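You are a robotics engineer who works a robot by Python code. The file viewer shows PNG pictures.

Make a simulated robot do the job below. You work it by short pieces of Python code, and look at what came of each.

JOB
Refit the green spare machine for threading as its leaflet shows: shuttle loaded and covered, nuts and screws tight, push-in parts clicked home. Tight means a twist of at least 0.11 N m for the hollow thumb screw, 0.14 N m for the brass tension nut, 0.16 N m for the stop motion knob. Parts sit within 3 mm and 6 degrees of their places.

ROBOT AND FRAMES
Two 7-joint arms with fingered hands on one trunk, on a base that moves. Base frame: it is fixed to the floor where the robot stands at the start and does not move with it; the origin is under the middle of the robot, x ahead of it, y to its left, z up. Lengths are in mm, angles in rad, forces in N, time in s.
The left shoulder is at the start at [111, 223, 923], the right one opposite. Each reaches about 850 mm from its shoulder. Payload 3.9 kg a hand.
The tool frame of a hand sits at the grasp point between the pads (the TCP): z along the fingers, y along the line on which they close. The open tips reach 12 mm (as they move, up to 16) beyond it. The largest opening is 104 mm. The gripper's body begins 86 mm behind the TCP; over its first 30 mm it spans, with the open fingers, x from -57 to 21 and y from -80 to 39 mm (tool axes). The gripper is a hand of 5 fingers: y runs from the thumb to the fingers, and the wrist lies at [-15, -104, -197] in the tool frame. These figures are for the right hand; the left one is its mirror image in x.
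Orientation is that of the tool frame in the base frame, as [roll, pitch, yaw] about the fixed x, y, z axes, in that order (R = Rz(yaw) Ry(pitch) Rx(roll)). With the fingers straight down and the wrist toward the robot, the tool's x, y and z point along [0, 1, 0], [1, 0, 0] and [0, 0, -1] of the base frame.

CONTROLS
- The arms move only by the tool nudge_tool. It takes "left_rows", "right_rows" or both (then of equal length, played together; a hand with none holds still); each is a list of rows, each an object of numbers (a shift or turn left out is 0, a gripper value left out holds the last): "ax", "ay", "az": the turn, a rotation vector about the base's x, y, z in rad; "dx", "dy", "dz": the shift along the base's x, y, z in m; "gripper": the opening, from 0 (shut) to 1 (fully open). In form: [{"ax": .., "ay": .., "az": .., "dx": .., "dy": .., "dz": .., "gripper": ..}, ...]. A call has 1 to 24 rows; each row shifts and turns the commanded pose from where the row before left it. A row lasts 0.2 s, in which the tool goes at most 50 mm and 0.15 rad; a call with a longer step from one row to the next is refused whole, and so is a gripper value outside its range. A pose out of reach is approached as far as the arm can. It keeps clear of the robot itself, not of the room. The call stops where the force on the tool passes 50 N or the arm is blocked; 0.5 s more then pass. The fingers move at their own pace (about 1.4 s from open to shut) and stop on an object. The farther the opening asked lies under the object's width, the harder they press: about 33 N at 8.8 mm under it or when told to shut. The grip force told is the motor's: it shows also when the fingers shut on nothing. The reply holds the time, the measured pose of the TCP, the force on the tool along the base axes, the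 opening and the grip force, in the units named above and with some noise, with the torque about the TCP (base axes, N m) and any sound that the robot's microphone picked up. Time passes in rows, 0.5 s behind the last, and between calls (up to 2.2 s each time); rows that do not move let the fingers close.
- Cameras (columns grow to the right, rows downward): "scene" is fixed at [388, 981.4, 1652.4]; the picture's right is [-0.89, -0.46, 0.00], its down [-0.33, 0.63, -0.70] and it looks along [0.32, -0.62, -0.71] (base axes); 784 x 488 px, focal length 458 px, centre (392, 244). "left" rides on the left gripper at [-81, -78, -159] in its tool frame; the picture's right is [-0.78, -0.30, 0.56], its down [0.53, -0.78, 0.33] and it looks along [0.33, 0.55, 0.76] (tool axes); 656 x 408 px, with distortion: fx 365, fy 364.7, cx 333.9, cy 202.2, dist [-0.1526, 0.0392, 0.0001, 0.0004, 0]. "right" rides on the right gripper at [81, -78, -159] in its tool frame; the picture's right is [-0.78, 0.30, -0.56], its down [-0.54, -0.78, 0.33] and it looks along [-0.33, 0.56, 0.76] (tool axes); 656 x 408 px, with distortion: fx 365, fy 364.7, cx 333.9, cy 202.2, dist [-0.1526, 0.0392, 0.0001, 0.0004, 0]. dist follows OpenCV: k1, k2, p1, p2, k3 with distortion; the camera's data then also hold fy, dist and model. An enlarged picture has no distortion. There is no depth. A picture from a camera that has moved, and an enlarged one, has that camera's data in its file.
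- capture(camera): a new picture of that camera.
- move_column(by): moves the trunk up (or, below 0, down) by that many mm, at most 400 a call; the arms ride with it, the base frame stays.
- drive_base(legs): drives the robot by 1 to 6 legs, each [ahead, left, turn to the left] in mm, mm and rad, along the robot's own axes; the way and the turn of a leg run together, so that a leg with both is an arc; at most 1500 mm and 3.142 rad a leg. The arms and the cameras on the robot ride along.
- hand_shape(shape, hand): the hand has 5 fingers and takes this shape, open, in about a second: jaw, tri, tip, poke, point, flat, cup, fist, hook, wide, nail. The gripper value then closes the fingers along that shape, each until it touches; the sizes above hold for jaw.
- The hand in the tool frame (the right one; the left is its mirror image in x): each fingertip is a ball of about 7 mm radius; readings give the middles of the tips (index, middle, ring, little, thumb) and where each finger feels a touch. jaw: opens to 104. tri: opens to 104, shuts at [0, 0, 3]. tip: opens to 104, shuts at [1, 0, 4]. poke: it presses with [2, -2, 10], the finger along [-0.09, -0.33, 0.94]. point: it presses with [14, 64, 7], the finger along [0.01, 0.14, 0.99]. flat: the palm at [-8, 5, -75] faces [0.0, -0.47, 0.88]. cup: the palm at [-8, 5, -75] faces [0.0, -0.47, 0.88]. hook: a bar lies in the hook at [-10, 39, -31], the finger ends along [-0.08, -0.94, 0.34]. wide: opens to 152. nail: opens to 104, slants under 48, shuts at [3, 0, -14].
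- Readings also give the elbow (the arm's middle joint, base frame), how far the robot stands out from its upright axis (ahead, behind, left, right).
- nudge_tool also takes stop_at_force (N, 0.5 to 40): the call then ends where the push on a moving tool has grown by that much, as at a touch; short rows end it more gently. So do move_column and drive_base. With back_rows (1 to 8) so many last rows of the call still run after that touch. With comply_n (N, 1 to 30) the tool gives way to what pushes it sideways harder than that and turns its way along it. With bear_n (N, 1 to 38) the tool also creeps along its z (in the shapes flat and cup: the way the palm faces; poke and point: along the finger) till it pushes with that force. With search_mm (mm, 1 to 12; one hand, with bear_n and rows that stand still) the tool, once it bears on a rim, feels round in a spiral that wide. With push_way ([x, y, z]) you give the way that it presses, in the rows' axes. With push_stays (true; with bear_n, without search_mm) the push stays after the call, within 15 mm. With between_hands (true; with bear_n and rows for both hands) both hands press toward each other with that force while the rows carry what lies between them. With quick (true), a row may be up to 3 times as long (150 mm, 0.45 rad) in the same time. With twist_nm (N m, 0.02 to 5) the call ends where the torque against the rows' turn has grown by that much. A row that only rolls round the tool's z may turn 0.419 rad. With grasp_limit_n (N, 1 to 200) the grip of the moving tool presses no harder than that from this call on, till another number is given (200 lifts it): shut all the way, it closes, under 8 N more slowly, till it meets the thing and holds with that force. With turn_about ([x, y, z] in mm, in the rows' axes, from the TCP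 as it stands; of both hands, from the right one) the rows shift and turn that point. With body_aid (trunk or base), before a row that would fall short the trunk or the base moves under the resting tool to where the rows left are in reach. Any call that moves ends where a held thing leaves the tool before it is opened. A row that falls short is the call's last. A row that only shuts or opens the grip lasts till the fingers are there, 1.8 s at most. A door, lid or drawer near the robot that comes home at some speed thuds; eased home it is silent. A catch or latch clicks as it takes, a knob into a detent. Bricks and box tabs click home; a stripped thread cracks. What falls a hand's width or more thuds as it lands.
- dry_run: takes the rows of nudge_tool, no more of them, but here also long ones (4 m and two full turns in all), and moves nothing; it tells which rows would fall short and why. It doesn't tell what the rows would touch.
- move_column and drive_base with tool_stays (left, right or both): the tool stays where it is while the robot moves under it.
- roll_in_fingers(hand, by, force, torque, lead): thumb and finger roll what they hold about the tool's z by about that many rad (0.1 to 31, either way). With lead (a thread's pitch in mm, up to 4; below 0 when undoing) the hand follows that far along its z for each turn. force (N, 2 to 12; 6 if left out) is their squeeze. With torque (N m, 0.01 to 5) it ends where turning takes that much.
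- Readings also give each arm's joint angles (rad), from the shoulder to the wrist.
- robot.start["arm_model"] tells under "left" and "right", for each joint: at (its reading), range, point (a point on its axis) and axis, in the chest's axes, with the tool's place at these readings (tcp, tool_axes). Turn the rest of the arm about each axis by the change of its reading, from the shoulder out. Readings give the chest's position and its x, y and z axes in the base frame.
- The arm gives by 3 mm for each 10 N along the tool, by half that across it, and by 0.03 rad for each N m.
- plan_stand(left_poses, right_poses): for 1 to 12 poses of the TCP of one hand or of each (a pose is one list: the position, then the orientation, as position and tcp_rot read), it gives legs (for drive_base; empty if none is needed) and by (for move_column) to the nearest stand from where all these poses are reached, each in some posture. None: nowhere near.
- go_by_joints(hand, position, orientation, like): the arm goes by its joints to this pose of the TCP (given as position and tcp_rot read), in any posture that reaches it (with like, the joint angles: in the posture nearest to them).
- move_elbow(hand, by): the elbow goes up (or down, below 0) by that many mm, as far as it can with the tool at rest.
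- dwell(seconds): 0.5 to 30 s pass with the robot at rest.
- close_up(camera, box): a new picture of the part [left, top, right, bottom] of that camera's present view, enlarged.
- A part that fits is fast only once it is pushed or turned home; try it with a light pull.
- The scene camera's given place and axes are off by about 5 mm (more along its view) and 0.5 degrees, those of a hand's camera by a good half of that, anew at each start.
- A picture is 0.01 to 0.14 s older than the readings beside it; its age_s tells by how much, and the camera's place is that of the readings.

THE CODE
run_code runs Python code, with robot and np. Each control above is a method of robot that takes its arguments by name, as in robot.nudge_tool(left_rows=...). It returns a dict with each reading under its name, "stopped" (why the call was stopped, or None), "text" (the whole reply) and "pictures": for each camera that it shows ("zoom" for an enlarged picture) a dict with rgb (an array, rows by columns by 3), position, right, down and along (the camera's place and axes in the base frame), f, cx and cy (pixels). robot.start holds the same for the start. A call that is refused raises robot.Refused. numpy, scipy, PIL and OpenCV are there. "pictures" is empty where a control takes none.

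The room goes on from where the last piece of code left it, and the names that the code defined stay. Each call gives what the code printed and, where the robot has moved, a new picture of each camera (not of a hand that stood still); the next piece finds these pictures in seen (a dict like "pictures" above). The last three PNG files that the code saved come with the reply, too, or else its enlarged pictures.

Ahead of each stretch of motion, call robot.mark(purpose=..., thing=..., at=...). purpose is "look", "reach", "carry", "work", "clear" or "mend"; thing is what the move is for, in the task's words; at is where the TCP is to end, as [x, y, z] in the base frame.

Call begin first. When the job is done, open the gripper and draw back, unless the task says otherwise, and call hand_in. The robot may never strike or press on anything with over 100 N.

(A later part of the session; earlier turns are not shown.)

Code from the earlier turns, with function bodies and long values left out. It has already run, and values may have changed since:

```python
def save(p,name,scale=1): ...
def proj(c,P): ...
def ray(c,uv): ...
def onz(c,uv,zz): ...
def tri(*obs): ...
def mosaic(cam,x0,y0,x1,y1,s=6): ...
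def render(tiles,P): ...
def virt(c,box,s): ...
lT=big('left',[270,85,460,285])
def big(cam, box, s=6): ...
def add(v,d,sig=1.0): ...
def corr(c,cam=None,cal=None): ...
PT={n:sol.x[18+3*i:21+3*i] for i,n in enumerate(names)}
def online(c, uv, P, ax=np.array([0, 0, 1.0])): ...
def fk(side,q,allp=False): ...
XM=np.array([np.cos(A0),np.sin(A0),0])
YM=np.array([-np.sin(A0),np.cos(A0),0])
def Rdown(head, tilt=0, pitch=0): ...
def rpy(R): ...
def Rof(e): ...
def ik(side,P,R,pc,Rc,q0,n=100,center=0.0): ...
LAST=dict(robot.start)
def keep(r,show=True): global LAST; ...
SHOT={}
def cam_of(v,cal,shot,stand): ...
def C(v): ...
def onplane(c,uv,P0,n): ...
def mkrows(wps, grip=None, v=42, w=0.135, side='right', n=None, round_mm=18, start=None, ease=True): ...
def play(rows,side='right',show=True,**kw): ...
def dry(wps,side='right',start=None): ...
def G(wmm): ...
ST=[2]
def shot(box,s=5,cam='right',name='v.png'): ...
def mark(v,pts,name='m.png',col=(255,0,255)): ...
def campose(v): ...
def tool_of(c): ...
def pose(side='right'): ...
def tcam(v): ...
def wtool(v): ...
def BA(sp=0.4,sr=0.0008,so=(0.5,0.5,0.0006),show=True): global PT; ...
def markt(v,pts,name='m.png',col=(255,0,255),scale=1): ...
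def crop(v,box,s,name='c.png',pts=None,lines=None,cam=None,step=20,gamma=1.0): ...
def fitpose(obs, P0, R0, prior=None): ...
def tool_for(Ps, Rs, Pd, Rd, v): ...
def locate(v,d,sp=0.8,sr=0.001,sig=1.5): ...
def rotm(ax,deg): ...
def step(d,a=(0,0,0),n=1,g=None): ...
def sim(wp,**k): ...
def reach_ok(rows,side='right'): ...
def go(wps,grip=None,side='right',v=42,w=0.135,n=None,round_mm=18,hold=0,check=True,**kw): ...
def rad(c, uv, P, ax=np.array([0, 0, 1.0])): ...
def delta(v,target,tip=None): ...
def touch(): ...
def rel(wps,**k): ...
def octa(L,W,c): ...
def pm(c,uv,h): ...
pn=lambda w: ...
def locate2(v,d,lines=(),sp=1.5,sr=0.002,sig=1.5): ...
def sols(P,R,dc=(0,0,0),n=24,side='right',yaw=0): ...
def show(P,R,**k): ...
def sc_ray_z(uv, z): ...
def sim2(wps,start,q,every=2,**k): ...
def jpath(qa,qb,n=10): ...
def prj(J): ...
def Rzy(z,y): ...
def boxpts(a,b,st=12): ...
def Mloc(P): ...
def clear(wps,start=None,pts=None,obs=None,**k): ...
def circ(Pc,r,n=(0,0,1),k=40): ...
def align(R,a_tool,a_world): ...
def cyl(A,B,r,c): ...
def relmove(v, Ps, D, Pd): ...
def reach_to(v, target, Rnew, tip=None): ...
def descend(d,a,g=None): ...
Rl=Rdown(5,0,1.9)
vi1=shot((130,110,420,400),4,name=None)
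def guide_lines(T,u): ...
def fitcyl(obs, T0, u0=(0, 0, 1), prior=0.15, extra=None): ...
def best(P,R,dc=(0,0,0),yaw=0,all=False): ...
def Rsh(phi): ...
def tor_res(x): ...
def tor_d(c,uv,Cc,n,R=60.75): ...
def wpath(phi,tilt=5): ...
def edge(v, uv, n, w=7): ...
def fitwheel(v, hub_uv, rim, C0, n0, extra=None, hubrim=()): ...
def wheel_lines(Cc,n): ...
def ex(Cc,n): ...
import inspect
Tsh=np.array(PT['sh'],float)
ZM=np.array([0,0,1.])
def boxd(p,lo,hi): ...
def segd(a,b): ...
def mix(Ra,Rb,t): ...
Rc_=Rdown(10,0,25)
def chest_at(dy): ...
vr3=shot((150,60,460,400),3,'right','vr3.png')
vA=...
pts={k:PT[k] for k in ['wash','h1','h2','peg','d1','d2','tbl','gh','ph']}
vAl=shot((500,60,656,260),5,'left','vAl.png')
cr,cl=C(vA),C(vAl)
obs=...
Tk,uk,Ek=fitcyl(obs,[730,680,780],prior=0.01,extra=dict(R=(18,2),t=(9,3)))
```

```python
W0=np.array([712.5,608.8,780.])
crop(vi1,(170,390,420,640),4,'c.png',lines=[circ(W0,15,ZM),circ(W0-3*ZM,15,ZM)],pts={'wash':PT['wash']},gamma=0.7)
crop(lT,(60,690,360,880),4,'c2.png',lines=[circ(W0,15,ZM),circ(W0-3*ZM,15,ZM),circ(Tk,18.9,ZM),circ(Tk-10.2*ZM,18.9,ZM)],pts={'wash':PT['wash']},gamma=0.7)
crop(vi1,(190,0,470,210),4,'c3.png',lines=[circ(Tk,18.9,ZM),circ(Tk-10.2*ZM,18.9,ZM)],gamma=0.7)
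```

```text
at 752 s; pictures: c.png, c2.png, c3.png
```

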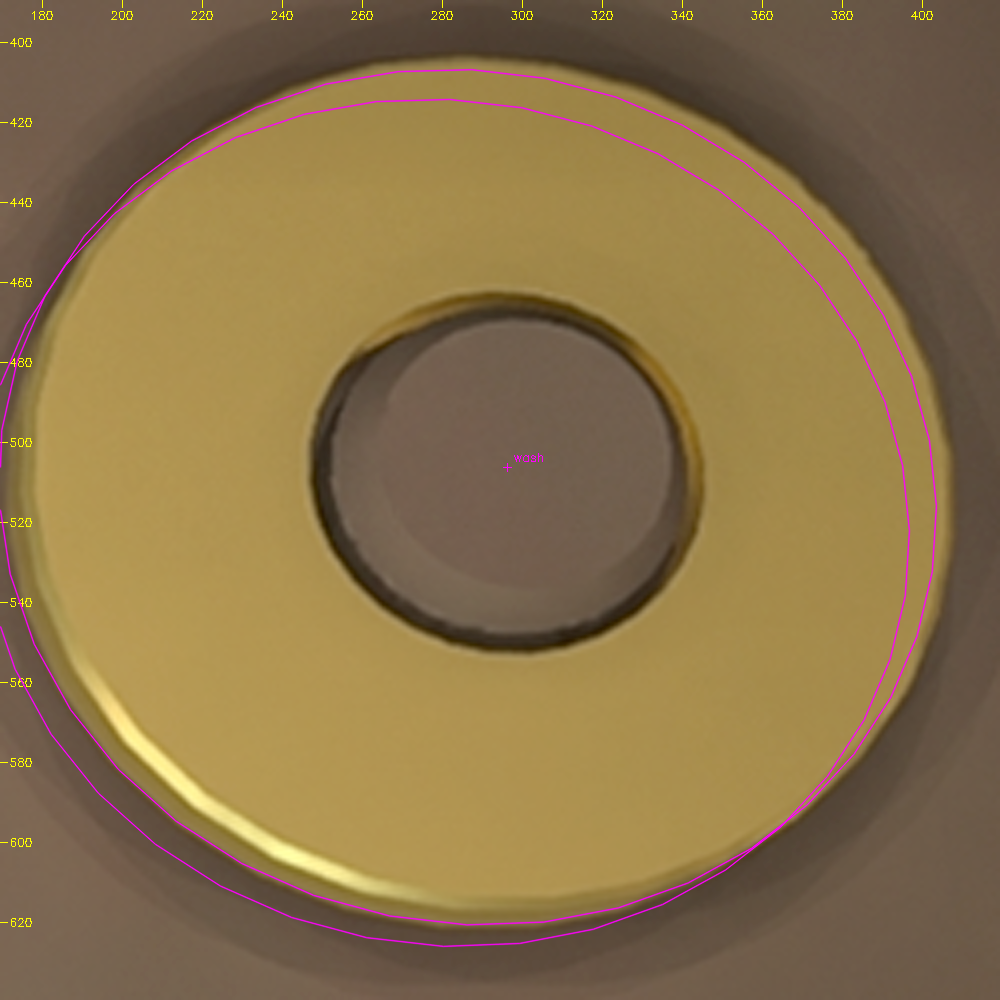

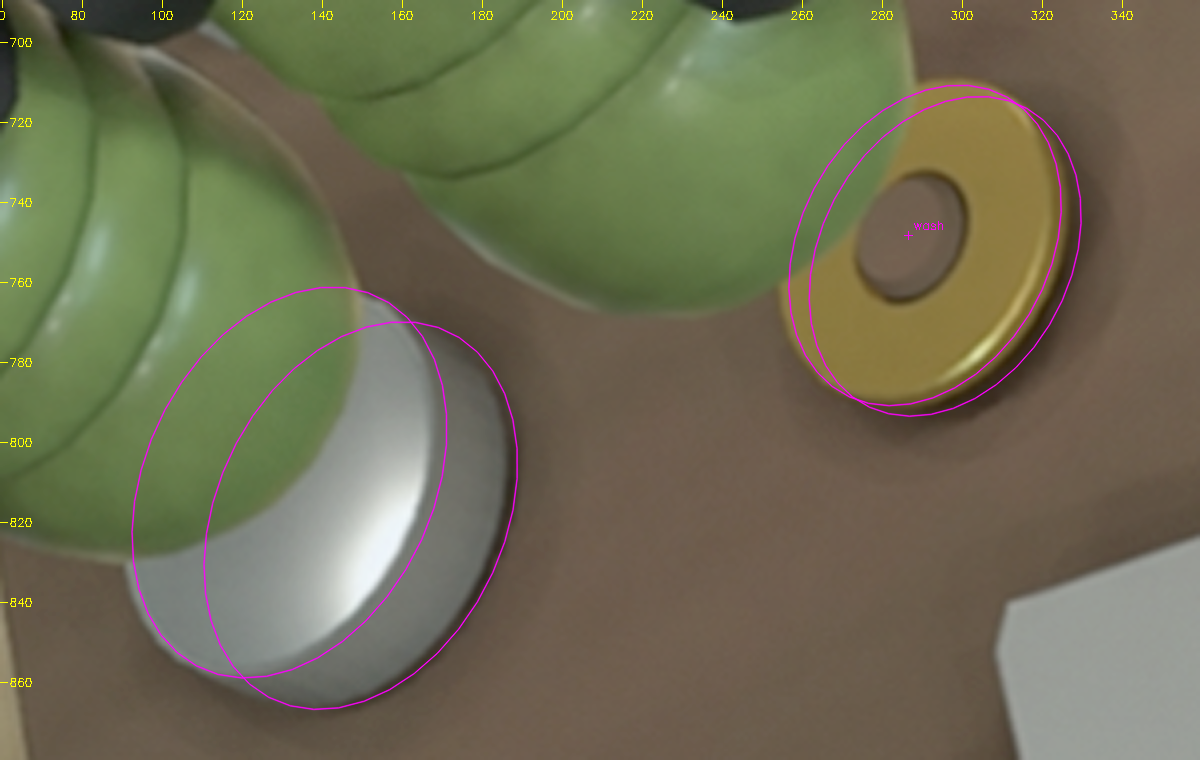

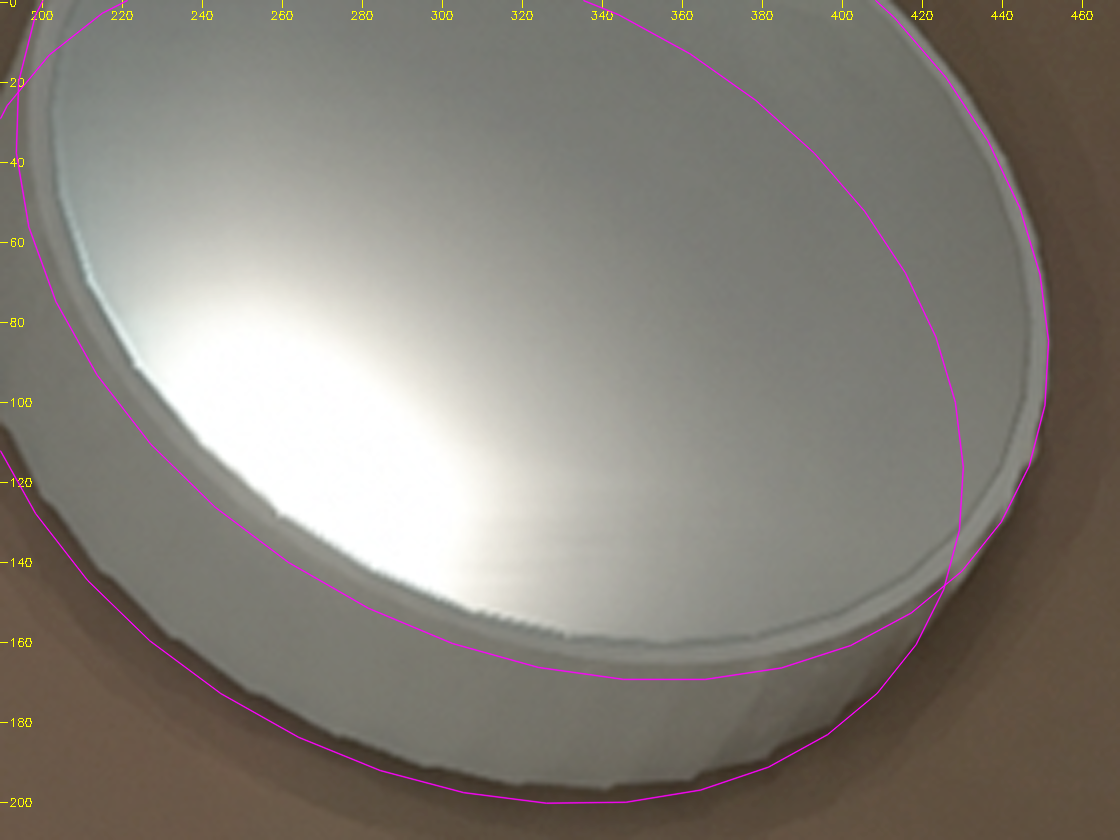

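```python
ci,cL=C(vi1),C(lT)
obs=[(cr,'c',0,'R',[(758,840),(768,802),(790,779),(820,771),(855,782),(880,808),(891,848),(884,888),(860,916),(830,923),(800,915),(772,888)]),
     (cr,'c','t','R',[(752,842),(760,880),(785,912),(815,925)]),
     (cr,'c',0,'r',[(799.5,843),(810,818),(826,812.5),(850,826),(856,848),(848,871),(830,878),(808,867)]),
     (ci,'c',0,'R',[(177,500),(195,445),(240,413),(285,404),(340,417),(385,455),(407,510),(395,568),(350,606),(295,617),(240,604),(195,565)]),
     (ci,'c','t','R',[(172,520),(195,578),(240,612),(285,621)]),
     (ci,'c',0,'r',[(247,507),(260,475),(295,462),(330,476),(346,508),(333,540),(298,553),(262,540)]),
     (cL,'c',0,'R',[(297,709.5),(316,716),(324,740),(315,770),(295,787),(275,788),(258,775)])]
Tw,uw,Ew=fitcyl(obs,PT['wash'],prior=0.005,extra=dict(R=(15,1),r=(6.5,1),t=(3,2)))
obs=[(cr,'c',0,'R',[(476,550),(490,503),(530,476),(562,472),(610,484),(655,522),(677,575),(667,620),(630,651),(590,657),(540,645),(498,610)]),
     (cr,'c','t','R',[(461,572),(472,616),(500,650),(540,672),(580,676),(610,669)]),
     (ci,'c',0,'R',[(196,35),(215,92),(260,137),(310,159),(360,166),(410,153),(443,122),(452,85),(443,42),(420,8)]),
     (ci,'c','t','R',[(200,124),(240,166),(290,189),(340,197),(380,189)]),
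     (cL,'c',0,'R',[(152,764),(166,783),(166,815),(145,846),(118,857),(96,843)]),
     (cL,'c','t','R',[(180,781),(187,805),(178,838),(155,860),(135,865)])]
Tk,uk,Ek=fitcyl(obs,[730,680,780],prior=0.005,extra=dict(R=(18,2),t=(9,3)))
```

```text
T [712.89 608.9  780.4 ] u [-0.004 -0.001  1.   ] {'R': 14.94, 'r': 6.41, 't': 2.81} res [ 0.18 -0.11 -0.3  -0.4  -0.29 -0.08 -0.23 -0.    0.36  0.3   0.4   0.34  0.05  0.21  0.37  0.4  -0.08 -0.28 -0.28  0.   -0.02  0.34  0.32  0.23 -0.5   0.12
  0.08  0.17  0.05 -0.14  0.06  0.41  0.07 -0.21 -0.28 -0.44 -0.41 -0.32 -0.22 -0.35 -0.4   0.02  0.31  0.35  0.29 -0.   -0.34 -0.37  0.12  0.41  0.15  0.39
  0.2  -0.35  0.22]
T [730.22 678.08 783.08] u [0.009 0.002 1.   ] {'R': 18.78, 't': 10.17} res [ 0.15  0.25  0.01 -0.16 -0.32 -0.62 -0.3  -0.    0.2   0.13  0.39  0.28  0.23  0.37  0.45  0.51  0.22  0.08 -0.38  0.12  0.31  0.06  0.06 -0.    0.22  0.26
  0.4   0.24 -0.31 -0.03 -0.2   0.05  0.16 -0.05 -0.55 -0.18 -0.62 -0.62 -0.2   0.01 -0.05 -0.04 -0.61 -0.6 ]
at 752 s; pictures: none, as the robot has not moved
```

```python
PT['knob']=Tk.copy(); PT['washc']=Tw.copy()
d,a=reach_to(vA,[712.6,608.85,779.5],Rl,np.array([0.4,-0.7,3.3])); print(d.round(1),a.round(3))
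r=play(descend(d,a)+[{}]+[{'gripper':0}]+[{}]*2,grasp_limit_n=4); touch()
vB=shot((240,170,400,350),5,'right','vB.png')
```

```text
[ -0.3   2.4 -27.2] [-0.003  0.004  0.004]
t 754.6 P [714.9, 608.5, 783.9] rot [3.114, 0.004, 1.665] F [-0.2, -0.3, 0.9] T [0.0, 0.04, 0.0] w 27.7 g 3.5 | stop: None | ["right joints allow a turn about the tool's z of: [1.222, -2.443]"]
   tips [[1.1, 19.7, 3.5], [0.1, -20.8, 2.9]] touch [[0.6, 13.8, 3.3], None, None, None, [1.4, -15.7, 4.0]]
at 755 s; pictures: scene, right, vB.png
```

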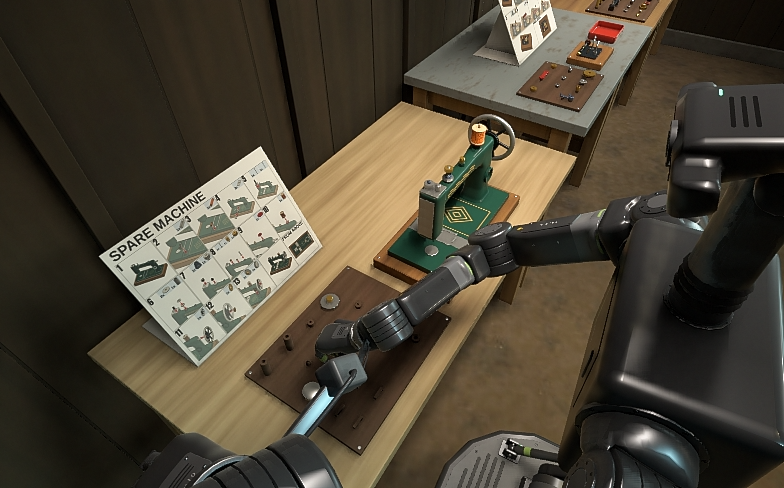

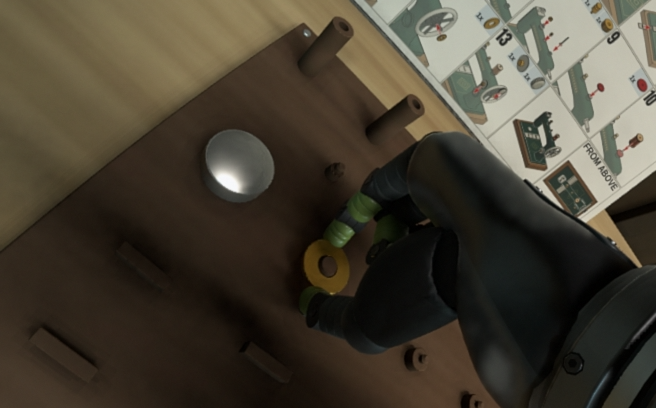

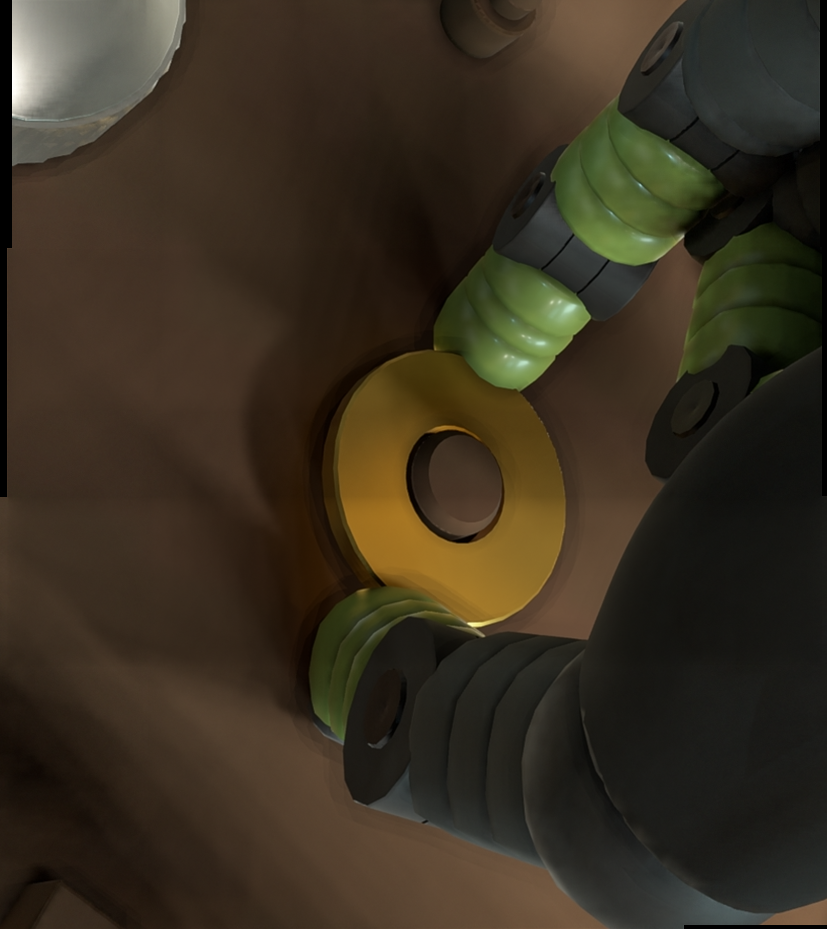

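```python
robot.mark(purpose='carry',thing='brass washer',at=[642,-85,961])
r=play(step([0,0,4])+step([0,0,8])+step([0,0,16])); touch()
vB=shot((270,200,390,330),6,'right','vB.png')
```

```text
t 755.6 P [713.2, 607.1, 809.5] rot [3.114, 0.004, 1.665] F [-0.4, 0.6, 0.2] T [0.03, 0.02, 0.03] w 27.7 g 3.5 | stop: None | ["right joints allow a turn about the tool's z of: [1.571, -2.443]"]
   tips [[1.1, 19.7, 3.5], [0.1, -20.8, 2.9]] touch [[0.0, 13.6, 3.8], None, None, None, [-0.6, -15.0, 3.1]]
at 756 s; pictures: scene, right, vB.png
```

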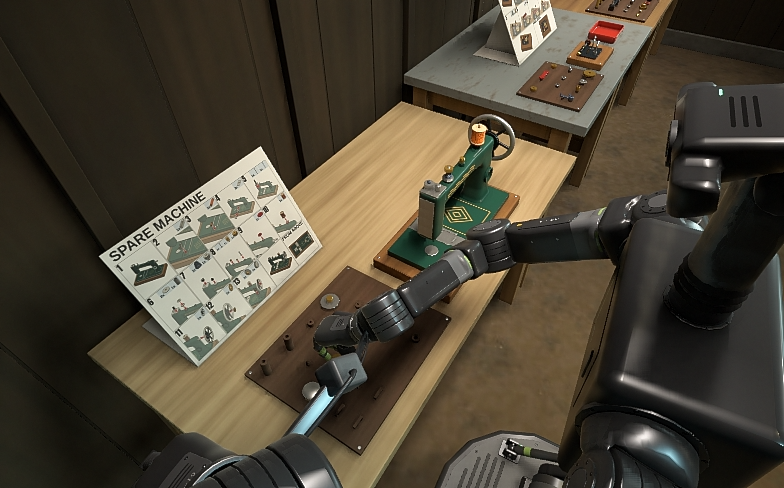

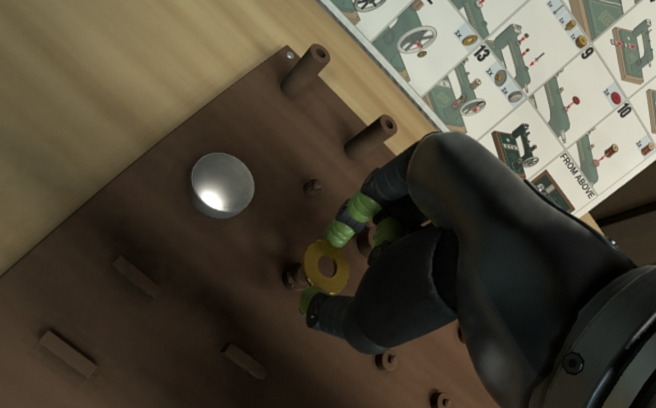

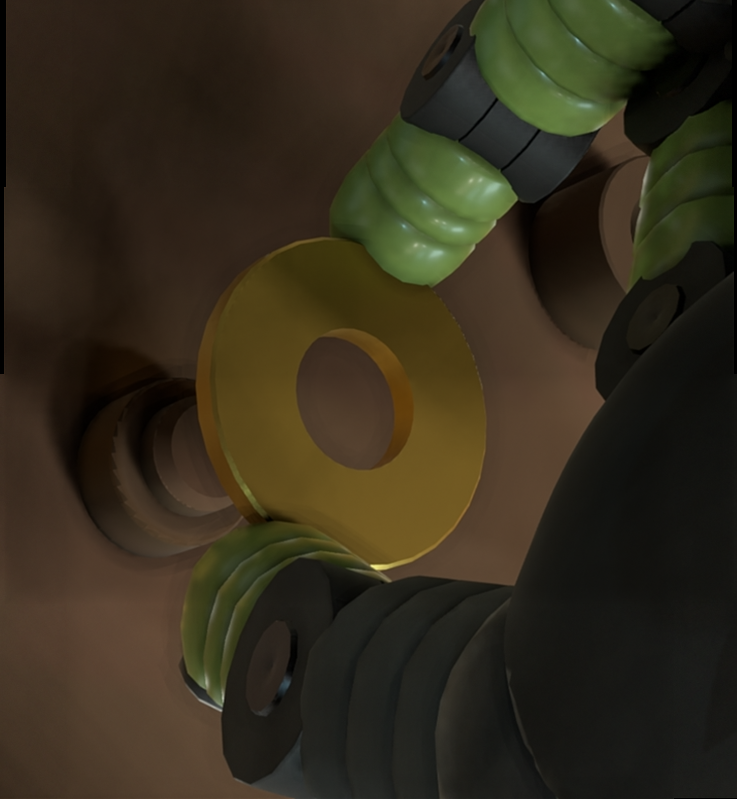

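```python
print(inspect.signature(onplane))
locate2(vr3,[(Tsh,(547,768)),(Tsh+15.7*YM,(517,772))],sp=3,sr=0.002)
c3=C(vr3); Cw=Tsh+23.2*YM
def hitp(c,uv,P,n): d=ray(c,uv); return c['position']+d*((P-c['position'])@n)/(d@n)
for uv in [(514,520),(280,618),(250,925),(690,652),(500,1070)]:
    p=hitp(c3,uv,Cw,YM)-Cw; print(uv,round(np.degrees(np.arctan2(-p@ZM,p@XM)),1),round(np.linalg.norm(p),1))
cB=C(vB)
obs=[(cB,'c',0,15,[(214,380),(228,298),(268,254),(325,237),(455,315),(486,410),(474,500),(430,555),(385,567),(240,480)]),
     (cB,'c',3,15,[(197,385),(206,325),(215,470)]),
     (cB,'c',0,6.45,[(296,385),(312,341),(345,328),(390,350),(414,405),(398,457),(365,470),(320,447)])]
Pw,Rw=wtool(vB)
T,u,E=fitcyl(obs,Pw+Rw@[0.4,-0.6,2],-Rw[:,2],prior=0.1)
print('tool',(Rw.T@(T-Pw)).round(2),(Rw.T@u).round(3))
```

```text
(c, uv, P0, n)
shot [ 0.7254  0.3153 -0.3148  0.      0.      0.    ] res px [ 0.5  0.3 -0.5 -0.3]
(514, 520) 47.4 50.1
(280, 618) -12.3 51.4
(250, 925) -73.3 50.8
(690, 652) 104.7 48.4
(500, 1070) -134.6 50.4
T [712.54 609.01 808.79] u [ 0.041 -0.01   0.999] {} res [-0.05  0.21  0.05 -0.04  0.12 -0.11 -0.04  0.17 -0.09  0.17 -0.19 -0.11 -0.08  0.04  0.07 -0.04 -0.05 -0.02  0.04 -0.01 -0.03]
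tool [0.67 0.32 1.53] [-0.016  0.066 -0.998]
at 756 s; pictures: none, as the robot has not moved
```

```python
go([(np.array([708,580,930.]),Rl),(np.array([700,470,1060.]),Rdown(8,0,12)),(np.array([690,280,1120.]),Rc_)]); touch()
if LAST['right_grip_width']>20 and not LAST['stopped']:
    r=keep(robot.drive_base(legs=[[0,-220,0]])); ST[0]+=1
    print([l for l in r['text'].split('\n') if l.startswith(('robot x','stands','chest'))])
    P0,R0=pose(); Rs=Rsh(70)@rotm([1,0,0],0)
    Rs=align(Rs,-np.array([-0.016,0.05,-0.998]),YM)
    Ph=Tsh-14*YM-Rs@[0.6,0,4.5]
    wC=[(np.array([670,-90,1120.]),mix(Rs,R0,0.75)),(np.array([640,-160,1050.]),mix(Rs,R0,0.4)),(Ph-45*YM+[0,0,8],Rs),(Ph,Rs)]
    sim2(wC,(P0,R0),np.array(LAST['right_joint angles'])); dry(wC)
```

```text
t 759.6 P [690.4, 279.4, 1119.3] rot [2.699, -0.002, 1.74] F [-0.7, -0.3, 0.4] T [0.03, 0.02, 0.0] w 27.7 g 3.4 | stop: None | ["right joints allow a turn about the tool's z of: [2.094, -3.665]"]
  err [0.7 0.4 1.6] [ 0.003 -0.003 -0.007] q [1.052, 1.136, -0.471, 2.251, 0.99, -1.347, 0.712] elb [376.1, 31.2, 1091.9]
   tips [[1.1, 19.7, 3.5], [0.1, -20.8, 2.9]] touch [[-0.6, 14.0, 4.3], None, None, None, [0.9, -15.4, 3.0]]
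t 761.8 P [689.8, 60.6, 1119.4] rot [2.699, -0.004, 1.739] F [-0.2, -0.3, -0.2] T [0.01, -0.02, -0.04] w 27.7 g 3.7 | stop: None | []
['robot x, y, heading: [219.3, 325.9, -0.007]', 'stands out: [505.0, 386.0, 612.0, 596.0]', 'chest position: [202.5, 326.7, 1152.3]', 'chest axes: [[0.9984, -0.0048, -0.0569], [0.0049, 1.0, 0.0005], [0.0569, -0.0008, 0.9984]]']
[ 688.   47. 1122.] [ 1.04  1.17 -0.45  2.22  1.04 -1.34  0.72] 0.0 [ 363. -196. 1088.]
[ 679.  -20. 1121.] [ 0.92  1.35 -0.33  2.06  1.32 -1.25  0.69] 0.0 [ 310. -216. 1113.]
[ 669.  -89. 1117.] [ 0.81  1.48 -0.27  1.83  1.6  -1.23  0.61] 0.0 [ 276. -224. 1138.]
[ 659. -116. 1094.] [ 0.74  1.54 -0.29  1.7   1.78 -1.24  0.64] 0.0 [ 264. -225. 1148.]
[ 648. -141. 1069.] [ 0.68  1.55 -0.33  1.55  1.93 -1.29  0.67] 0.0 [ 261. -225. 1150.]
[ 640. -160. 1045.] [ 0.65  1.52 -0.36  1.4   2.03 -1.38  0.73] 0.0 [ 267. -225. 1140.]
[ 638. -160. 1020.] [ 0.63  1.46 -0.39  1.3   2.1  -1.45  0.85] 0.0 [ 278. -223. 1123.]
[ 636. -160.  995.] [ 0.6   1.41 -0.42  1.2   2.19 -1.51  0.96] 0.0 [ 286. -220. 1106.]
[ 635. -155.  971.] [ 0.54  1.36 -0.45  1.12  2.29 -1.54  1.09] 0.0 [ 290. -217. 1090.]
[ 639. -115.  961.] [ 0.45  1.4  -0.45  1.29  2.35 -1.39  1.14] 0.0 [ 280. -219. 1096.]
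every row is in reach
right fingertips at the last pose, as now bent (base frame): [[646.0, -113.0, 942.0], [623.0, -169.0, 963.0], [607.0, -175.0, 960.0], [595.0, -179.0, 957.0], [631.0, -110.0, 979.0]]
at 762 s; pictures: scene, right, left
```

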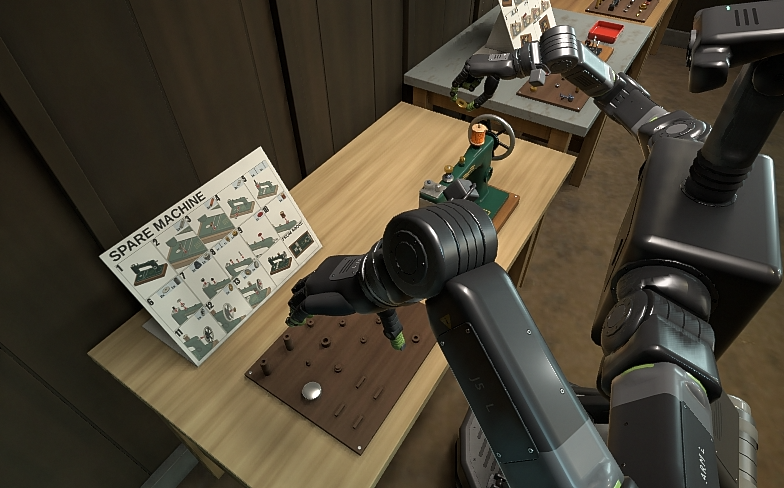

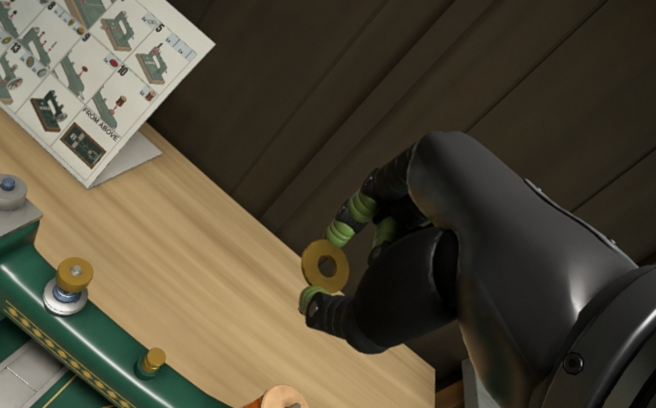

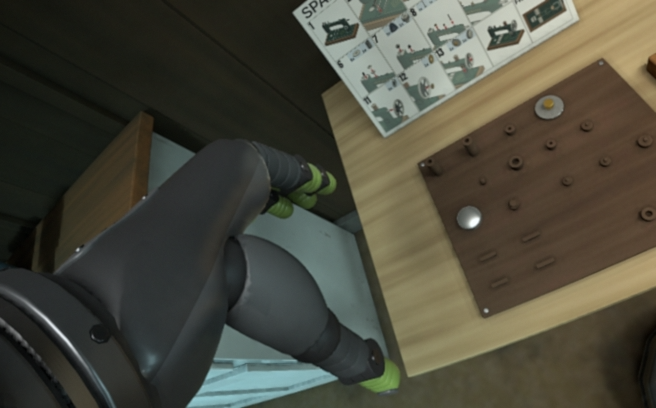

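```python
go(wC); touch()
vC=shot((230,180,400,340),6,'right','vC.png')
vCs=big('scene',(480,115,525,160),18); save(vCs,'vCs.png')
```

```text
t 766.0 P [638.4, -114.0, 958.6] rot [-1.625, -0.351, -0.072] F [-0.2, 0.5, -0.1] T [0.0, 0.02, -0.02] w 27.7 g 4.1 | stop: None | ["right joints allow a turn about the tool's z of: [0.698, -2.443]"]
  err [-0.7  1.2  0.3] [ 0.002 -0.006  0.007] q [0.482, 1.398, -0.494, 1.271, 2.367, -1.4, 1.119] elb [280.2, -216.5, 1100.5]
   tips [[1.1, 19.7, 3.5], [0.1, -20.8, 2.9]] touch [[-0.8, 13.4, 4.0], None, None, None, [1.1, -14.8, 3.1]]
at 766 s; pictures: scene, right, vC.png, vCs.png
```

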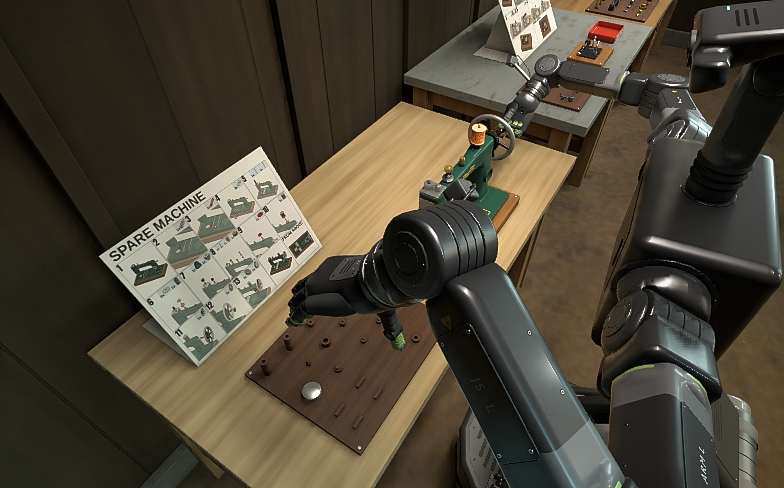

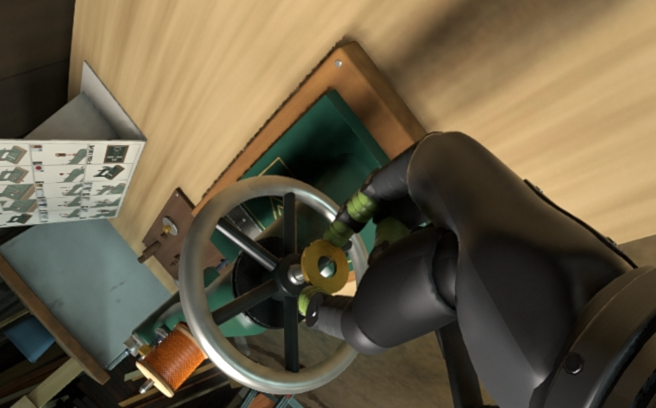

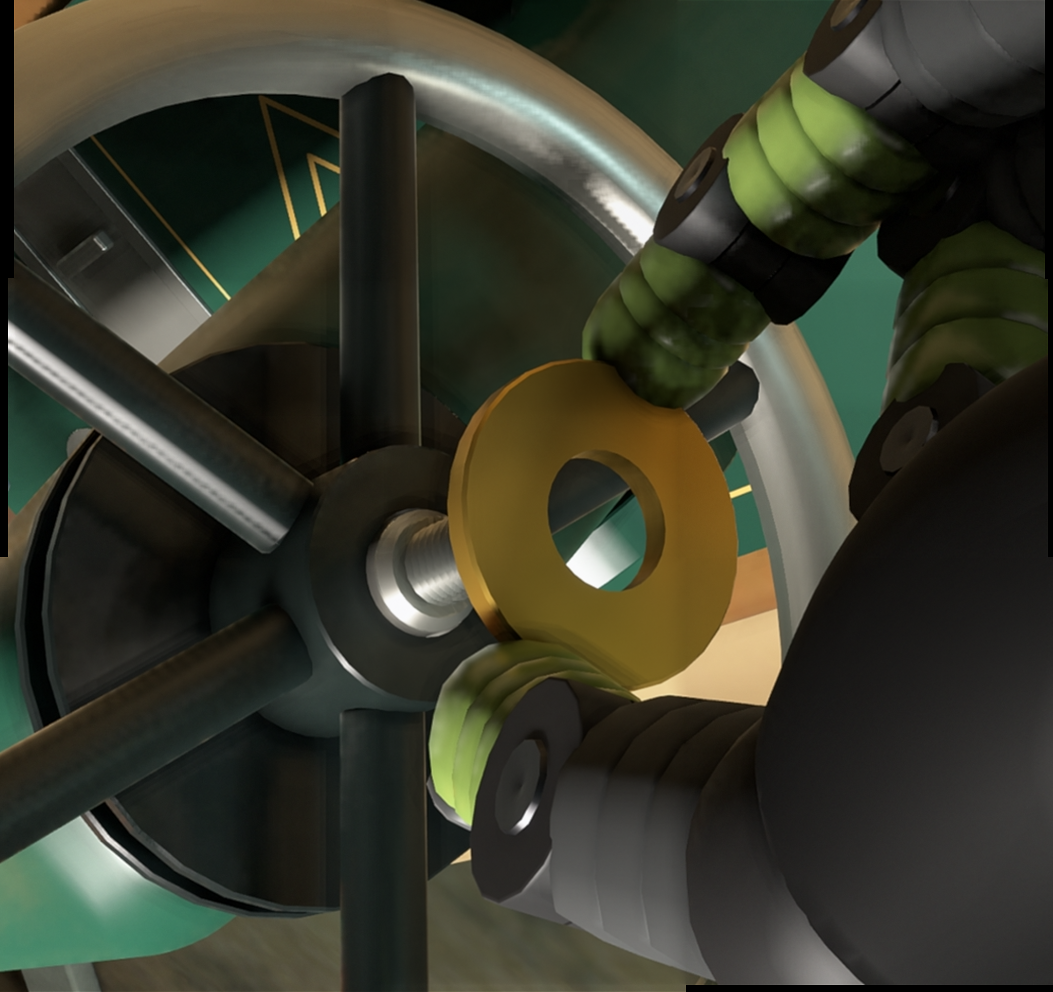

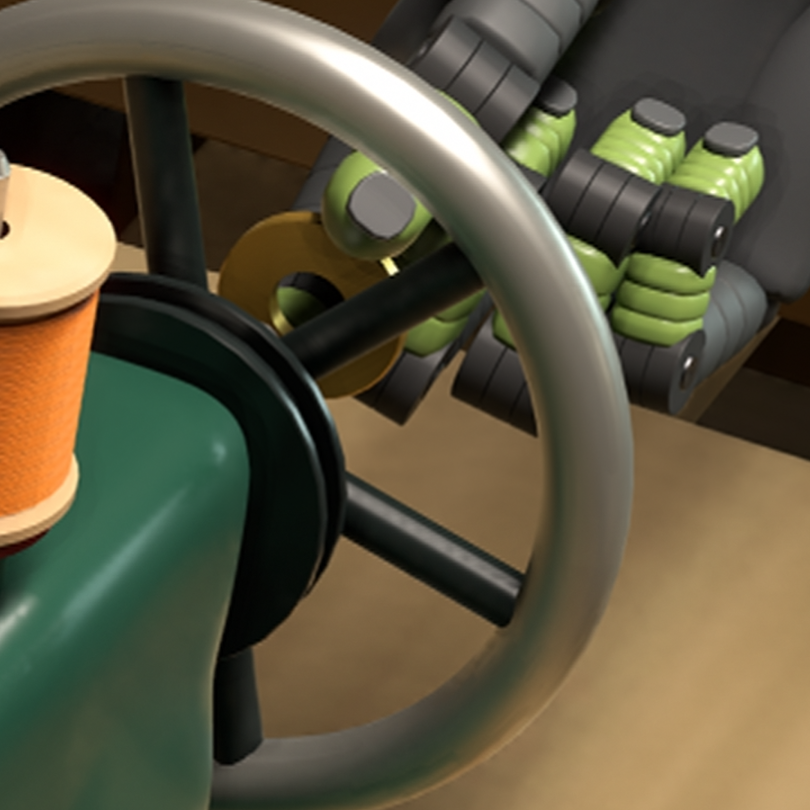

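```python
def shaft_lines(T=None):
    T=Tsh if T is None else T
    return [circ(T+11.2*YM,4,YM),circ(T+11.2*YM,5.05,YM),circ(T+12.9*YM,6,YM),circ(T+15.7*YM,6.45,YM),circ(T+15.7*YM,13,YM)]
vD=shot((150,30,430,400),3,'right','vD.png')
crop(vC,(290,340,760,720),2,'c.png',lines=shaft_lines(),gamma=0.6)
crop(vCs,(200,190,430,420),4,'c2.png',gamma=0.6)
crop(vD,(0,0,vD['rgb'].shape[1],vD['rgb'].shape[0]),1,'c3.png',pts={k:PT[k] for k in ['gbr','bbr','sbr','ptop','stud','tbr','cover','gtop']},step=100)
```

```text
at 766 s; pictures: c.png, c2.png, c3.png
```

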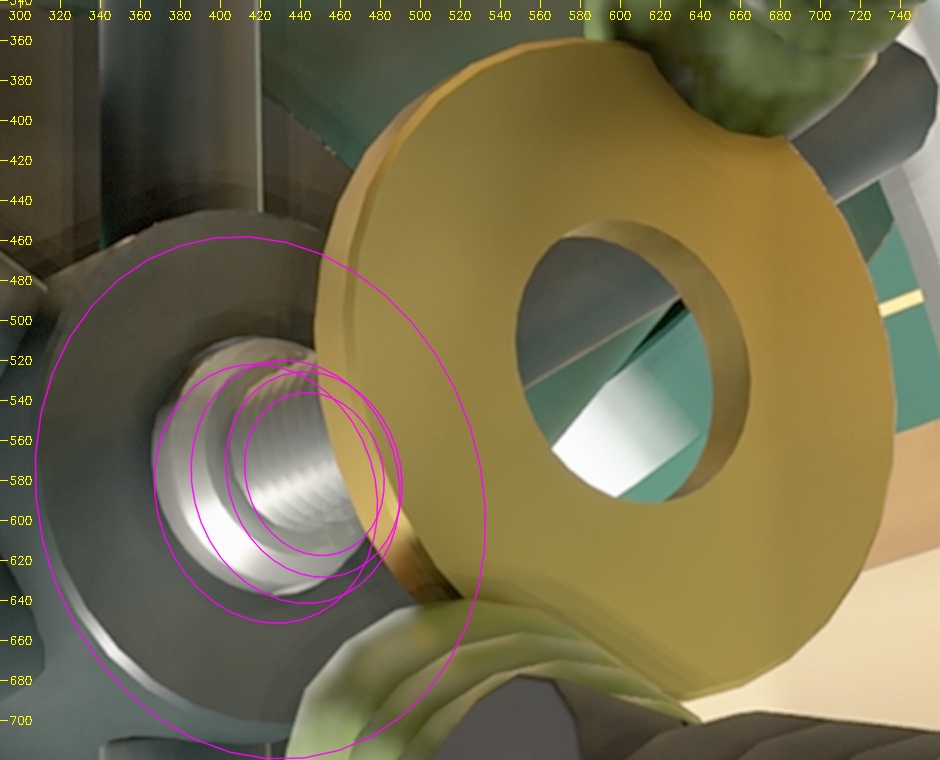

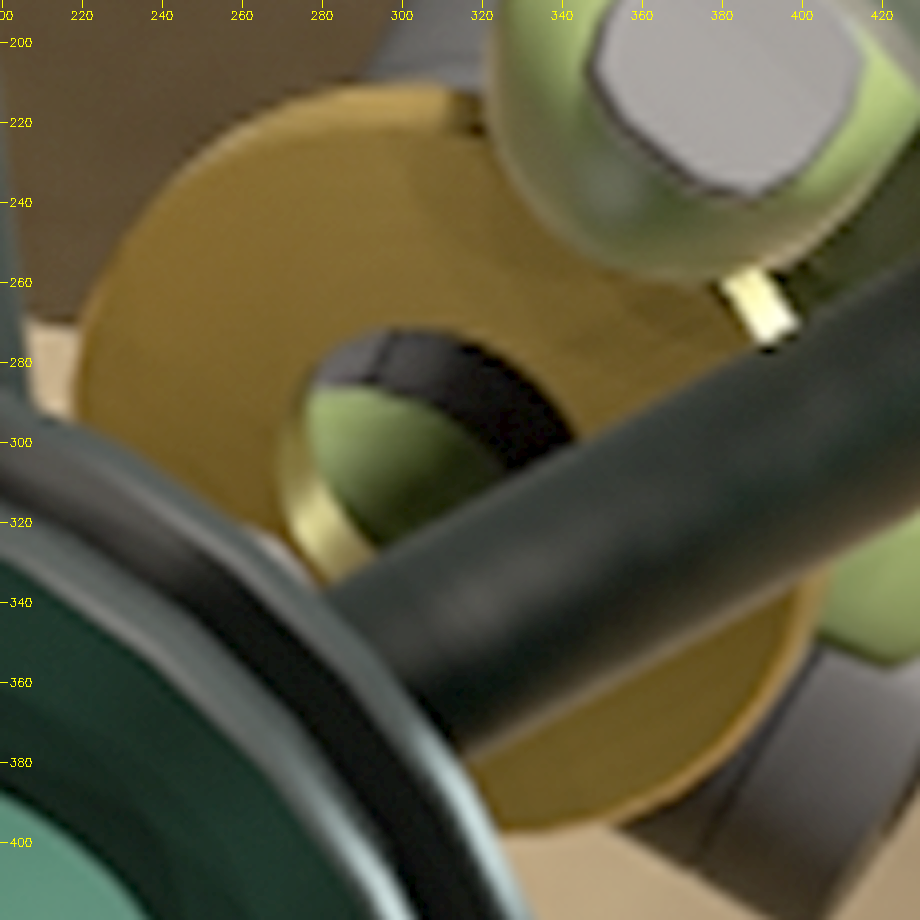

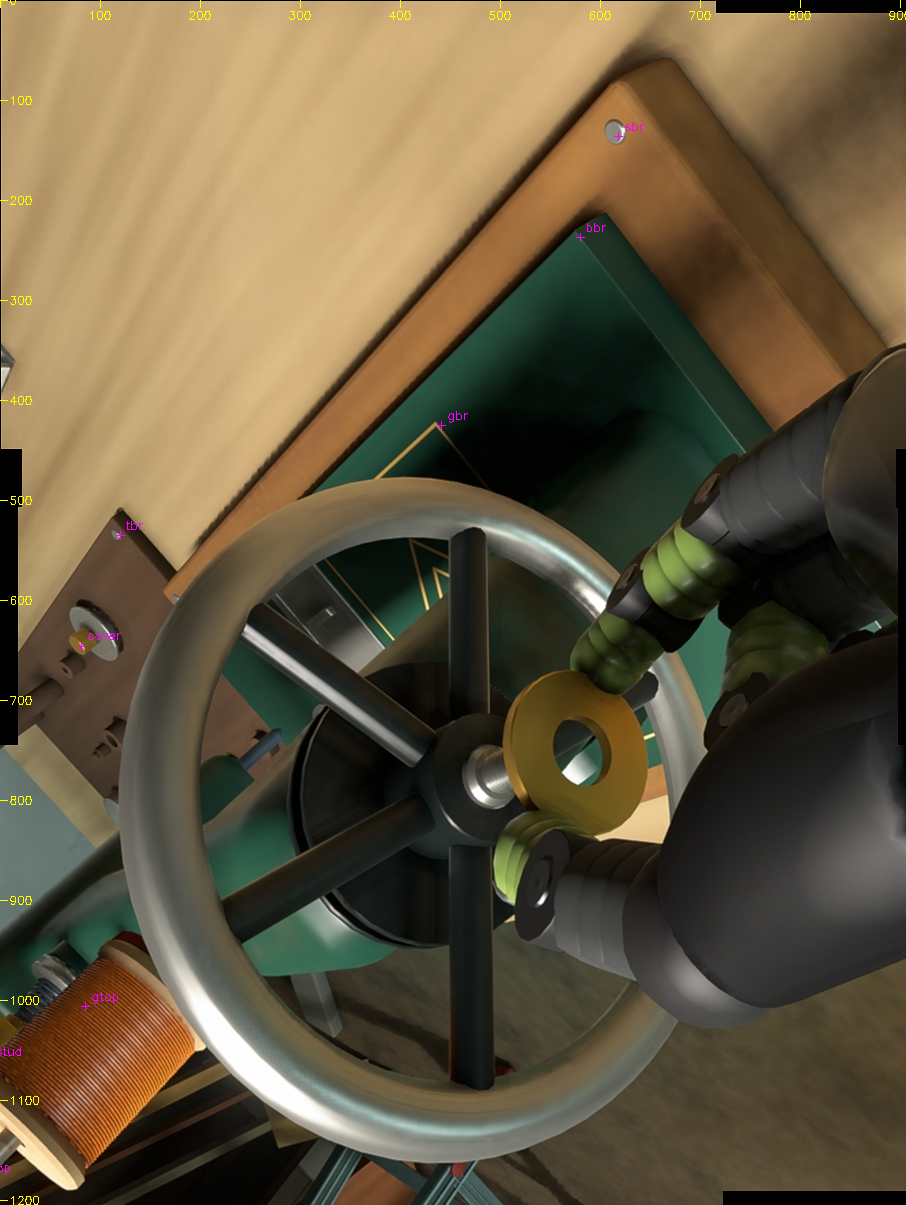

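```python
def xfer(va,uv,vb): return ((uv[0]-va['cx'])/va['f']*vb['f']+vb['cx'],(uv[1]-va['cy'])/va['f']*vb['f']+vb['cy'])
mk=[(k,xfer(vD,uv,vC)) for k,uv in [('sbr',(614.5,131)),('bbr',(576,232)),('gbr',(437,424)),('tbr',(118,533))]]
locate2(vC,mk+[(Tsh+15.7*YM,(422,573))]*4,sp=2,sr=0.003,sig=3)
cC=C(vC); cs=C(vCs); Pw,Rw=wtool(vC)
obs=[(cC,'c',11.2,4,[(407,556),(413,590),(418,532)]),(cC,'c',15.7,6.45,[(366,563),(385,521),(415,508),(385,615),(425,637)]),(cC,'c',15.7,13,[(310,545),(330,482),(375,451),(415,445),(325,636),(365,683),(420,701)])]
T2,u2,_=fitcyl(obs,Tsh,-YM,prior=0.005); print(T2-Tsh)
obs=[(cC,'c',0,15,[(465,500),(478,422),(520,376),(578,359),(706,437),(738,535),(726,622),(682,676),(638,689),(492,605)]),
     (cC,'c',3,15,[(447,505),(457,448),(466,595)]),
     (cC,'c',0,6.45,[(548,508),(563,464),(597,450),(642,472),(665,527),(650,578),(617,591),(572,570)]),
     (cs,'c',3,15,[(218.5,285),(232,248),(265,225),(300,220),(398,338),(378,374),(345,393)]),
     (cs,'c',0,15,[(265,217),(300,210),(405,335)]),
     (cs,'c',3,6.45,[(269,303),(280,279),(302,271),(328,280),(343,298),(280,331)])]
Tq,uq,_=fitcyl(obs,Pw+Rw@[0.6,0.3,1.5],-YM,prior=0.1)
print('tool',(Rw.T@(Tq-Pw)).round(2),(Rw.T@uq).round(3)); M=np.c_[XM,YM,ZM]; print('rel',((Tq-Tsh)@M).round(2),(uq@M).round(3))
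crop(vC,(290,340,760,720),2,'c.png',lines=shaft_lines()+[circ(Tq,15,uq),circ(Tq,6.45,uq),circ(Tq-3*uq,6.45,uq)],gamma=0.6)
```

```text
shot [-0.0368  0.9784 -0.3694 -0.0012  0.002   0.0033] res px [ 1.1  1.   1.1  1.2  3.6 -4.3 -1.6  1.9 -0.7  0.1 -0.7  0.1 -0.7  0.1 -0.7  0.1]
T [640.53 -93.68 958.94] u [-0.098 -0.995  0.003] {} res [ 0.15  0.58  0.02 -0.19 -0.16  0.1  -0.22  0.11 -0.36  0.17  0.04  0.19 -0.01  0.12 -0.13]
[-0.32935318  3.16630808 -1.81796065]
T [ 637.24 -110.8   960.7 ] u [-0.071 -0.997  0.03 ] {} res [-0.1   0.46  0.38  0.19 -0.26 -0.46 -0.18  0.08 -0.14 -0.02 -0.    0.13 -0.04  0.02  0.29  0.16 -0.11 -0.28 -0.14 -0.23 -0.15 -0.98 -0.6  -0.35 -0.07 -0.2
 -0.4  -0.39 -0.2  -0.13 -0.07 -0.61 -0.42 -0.03  0.13  0.14 -0.41]
tool [-0.22  0.99  3.23] [ 0.013  0.027 -1.   ]
rel [ -2.26 -14.23  -0.05] [ 0.025 -0.999  0.03 ]
at 766 s; pictures: c.png
```

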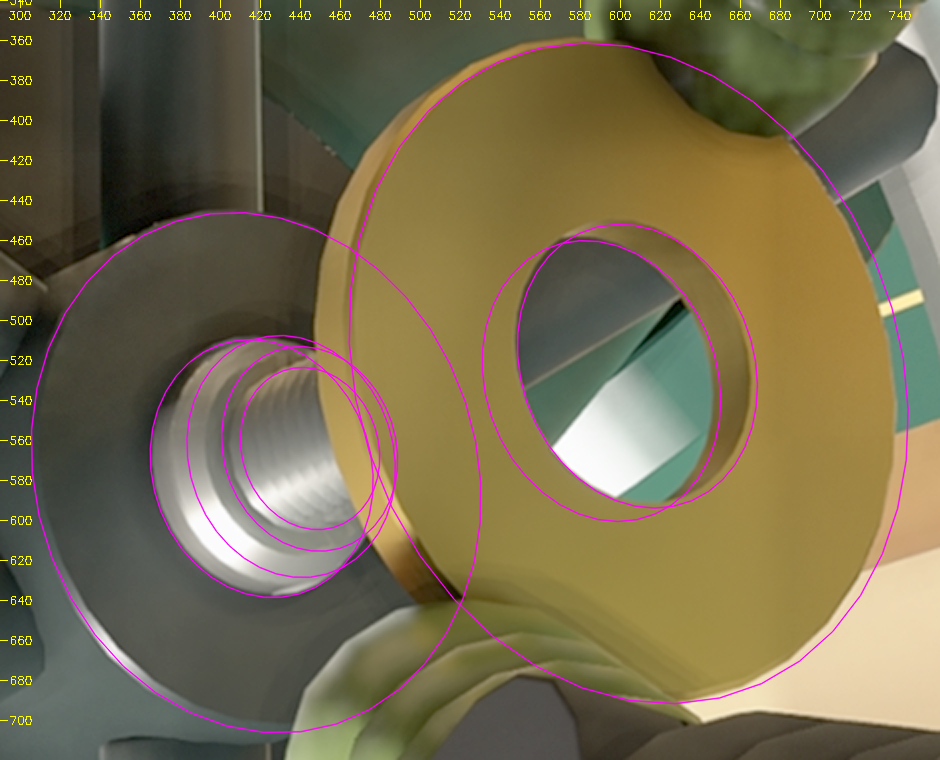

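```python
obs=[(cC,'c',0,'R',[(465,500),(478,422),(520,376),(578,359),(706,437),(738,535),(726,622),(682,676),(638,689),(492,605)]),
     (cC,'c',3,'R',[(447,505),(457,448),(466,595)]),
     (cC,'c',0,'r',[(548,508),(563,464),(597,450),(642,472),(665,527),(650,578),(617,591),(572,570)]),
     (cs,'c',3,'R2',[(218.5,285),(232,248),(265,225),(300,220),(398,338),(378,374),(345,393)]),
     (cs,'c',0,'R2',[(265,217),(300,210),(405,335)]),
     (cs,'c',3,'r2',[(269,303),(280,279),(302,271),(328,280),(343,298),(280,331)])]
Tq,uq,_=fitcyl(obs,Pw+Rw@[0.6,0.3,1.5],-YM,prior=0.1,extra=dict(R=(15,1),r=(6.4,1),R2=(15,1),r2=(6.4,1)))
print('tool',(Rw.T@(Tq-Pw)).round(2),(Rw.T@uq).round(3)); print('rel',((Tq-Tsh)@M).round(2),(uq@M).round(3))
crop(vCs,(100,190,430,520),3,'c2.png',gamma=0.6,lines=[circ(Tq,14.8,uq),circ(Tq-3*uq,14.8,uq),circ(Tq-3*uq,6.4,uq),circ(Tsh,3,YM),circ(Tsh+1*YM,4,YM)])
```

```text
T [ 637.28 -110.84  960.72] u [-0.053 -0.999 -0.013] {'R': 15.11, 'r': 6.46, 'R2': 14.53, 'r2': 6.06} res [-0.09  0.28  0.22  0.23  0.02 -0.39 -0.34 -0.08 -0.15  0.22 -0.05 -0.01  0.07  0.05  0.22  0.19  0.04 -0.21 -0.16 -0.15  0.01 -0.56 -0.16 -0.14 -0.1   0.18
  0.15  0.06  0.13 -0.    0.41 -0.22 -0.12  0.06  0.13  0.25 -0.09]
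tool [-0.18  0.98  3.19] [ 0.015  0.074 -0.997]
rel [ -2.22 -14.28  -0.03] [ 0.044 -0.999 -0.013]
at 766 s; pictures: c2.png
```

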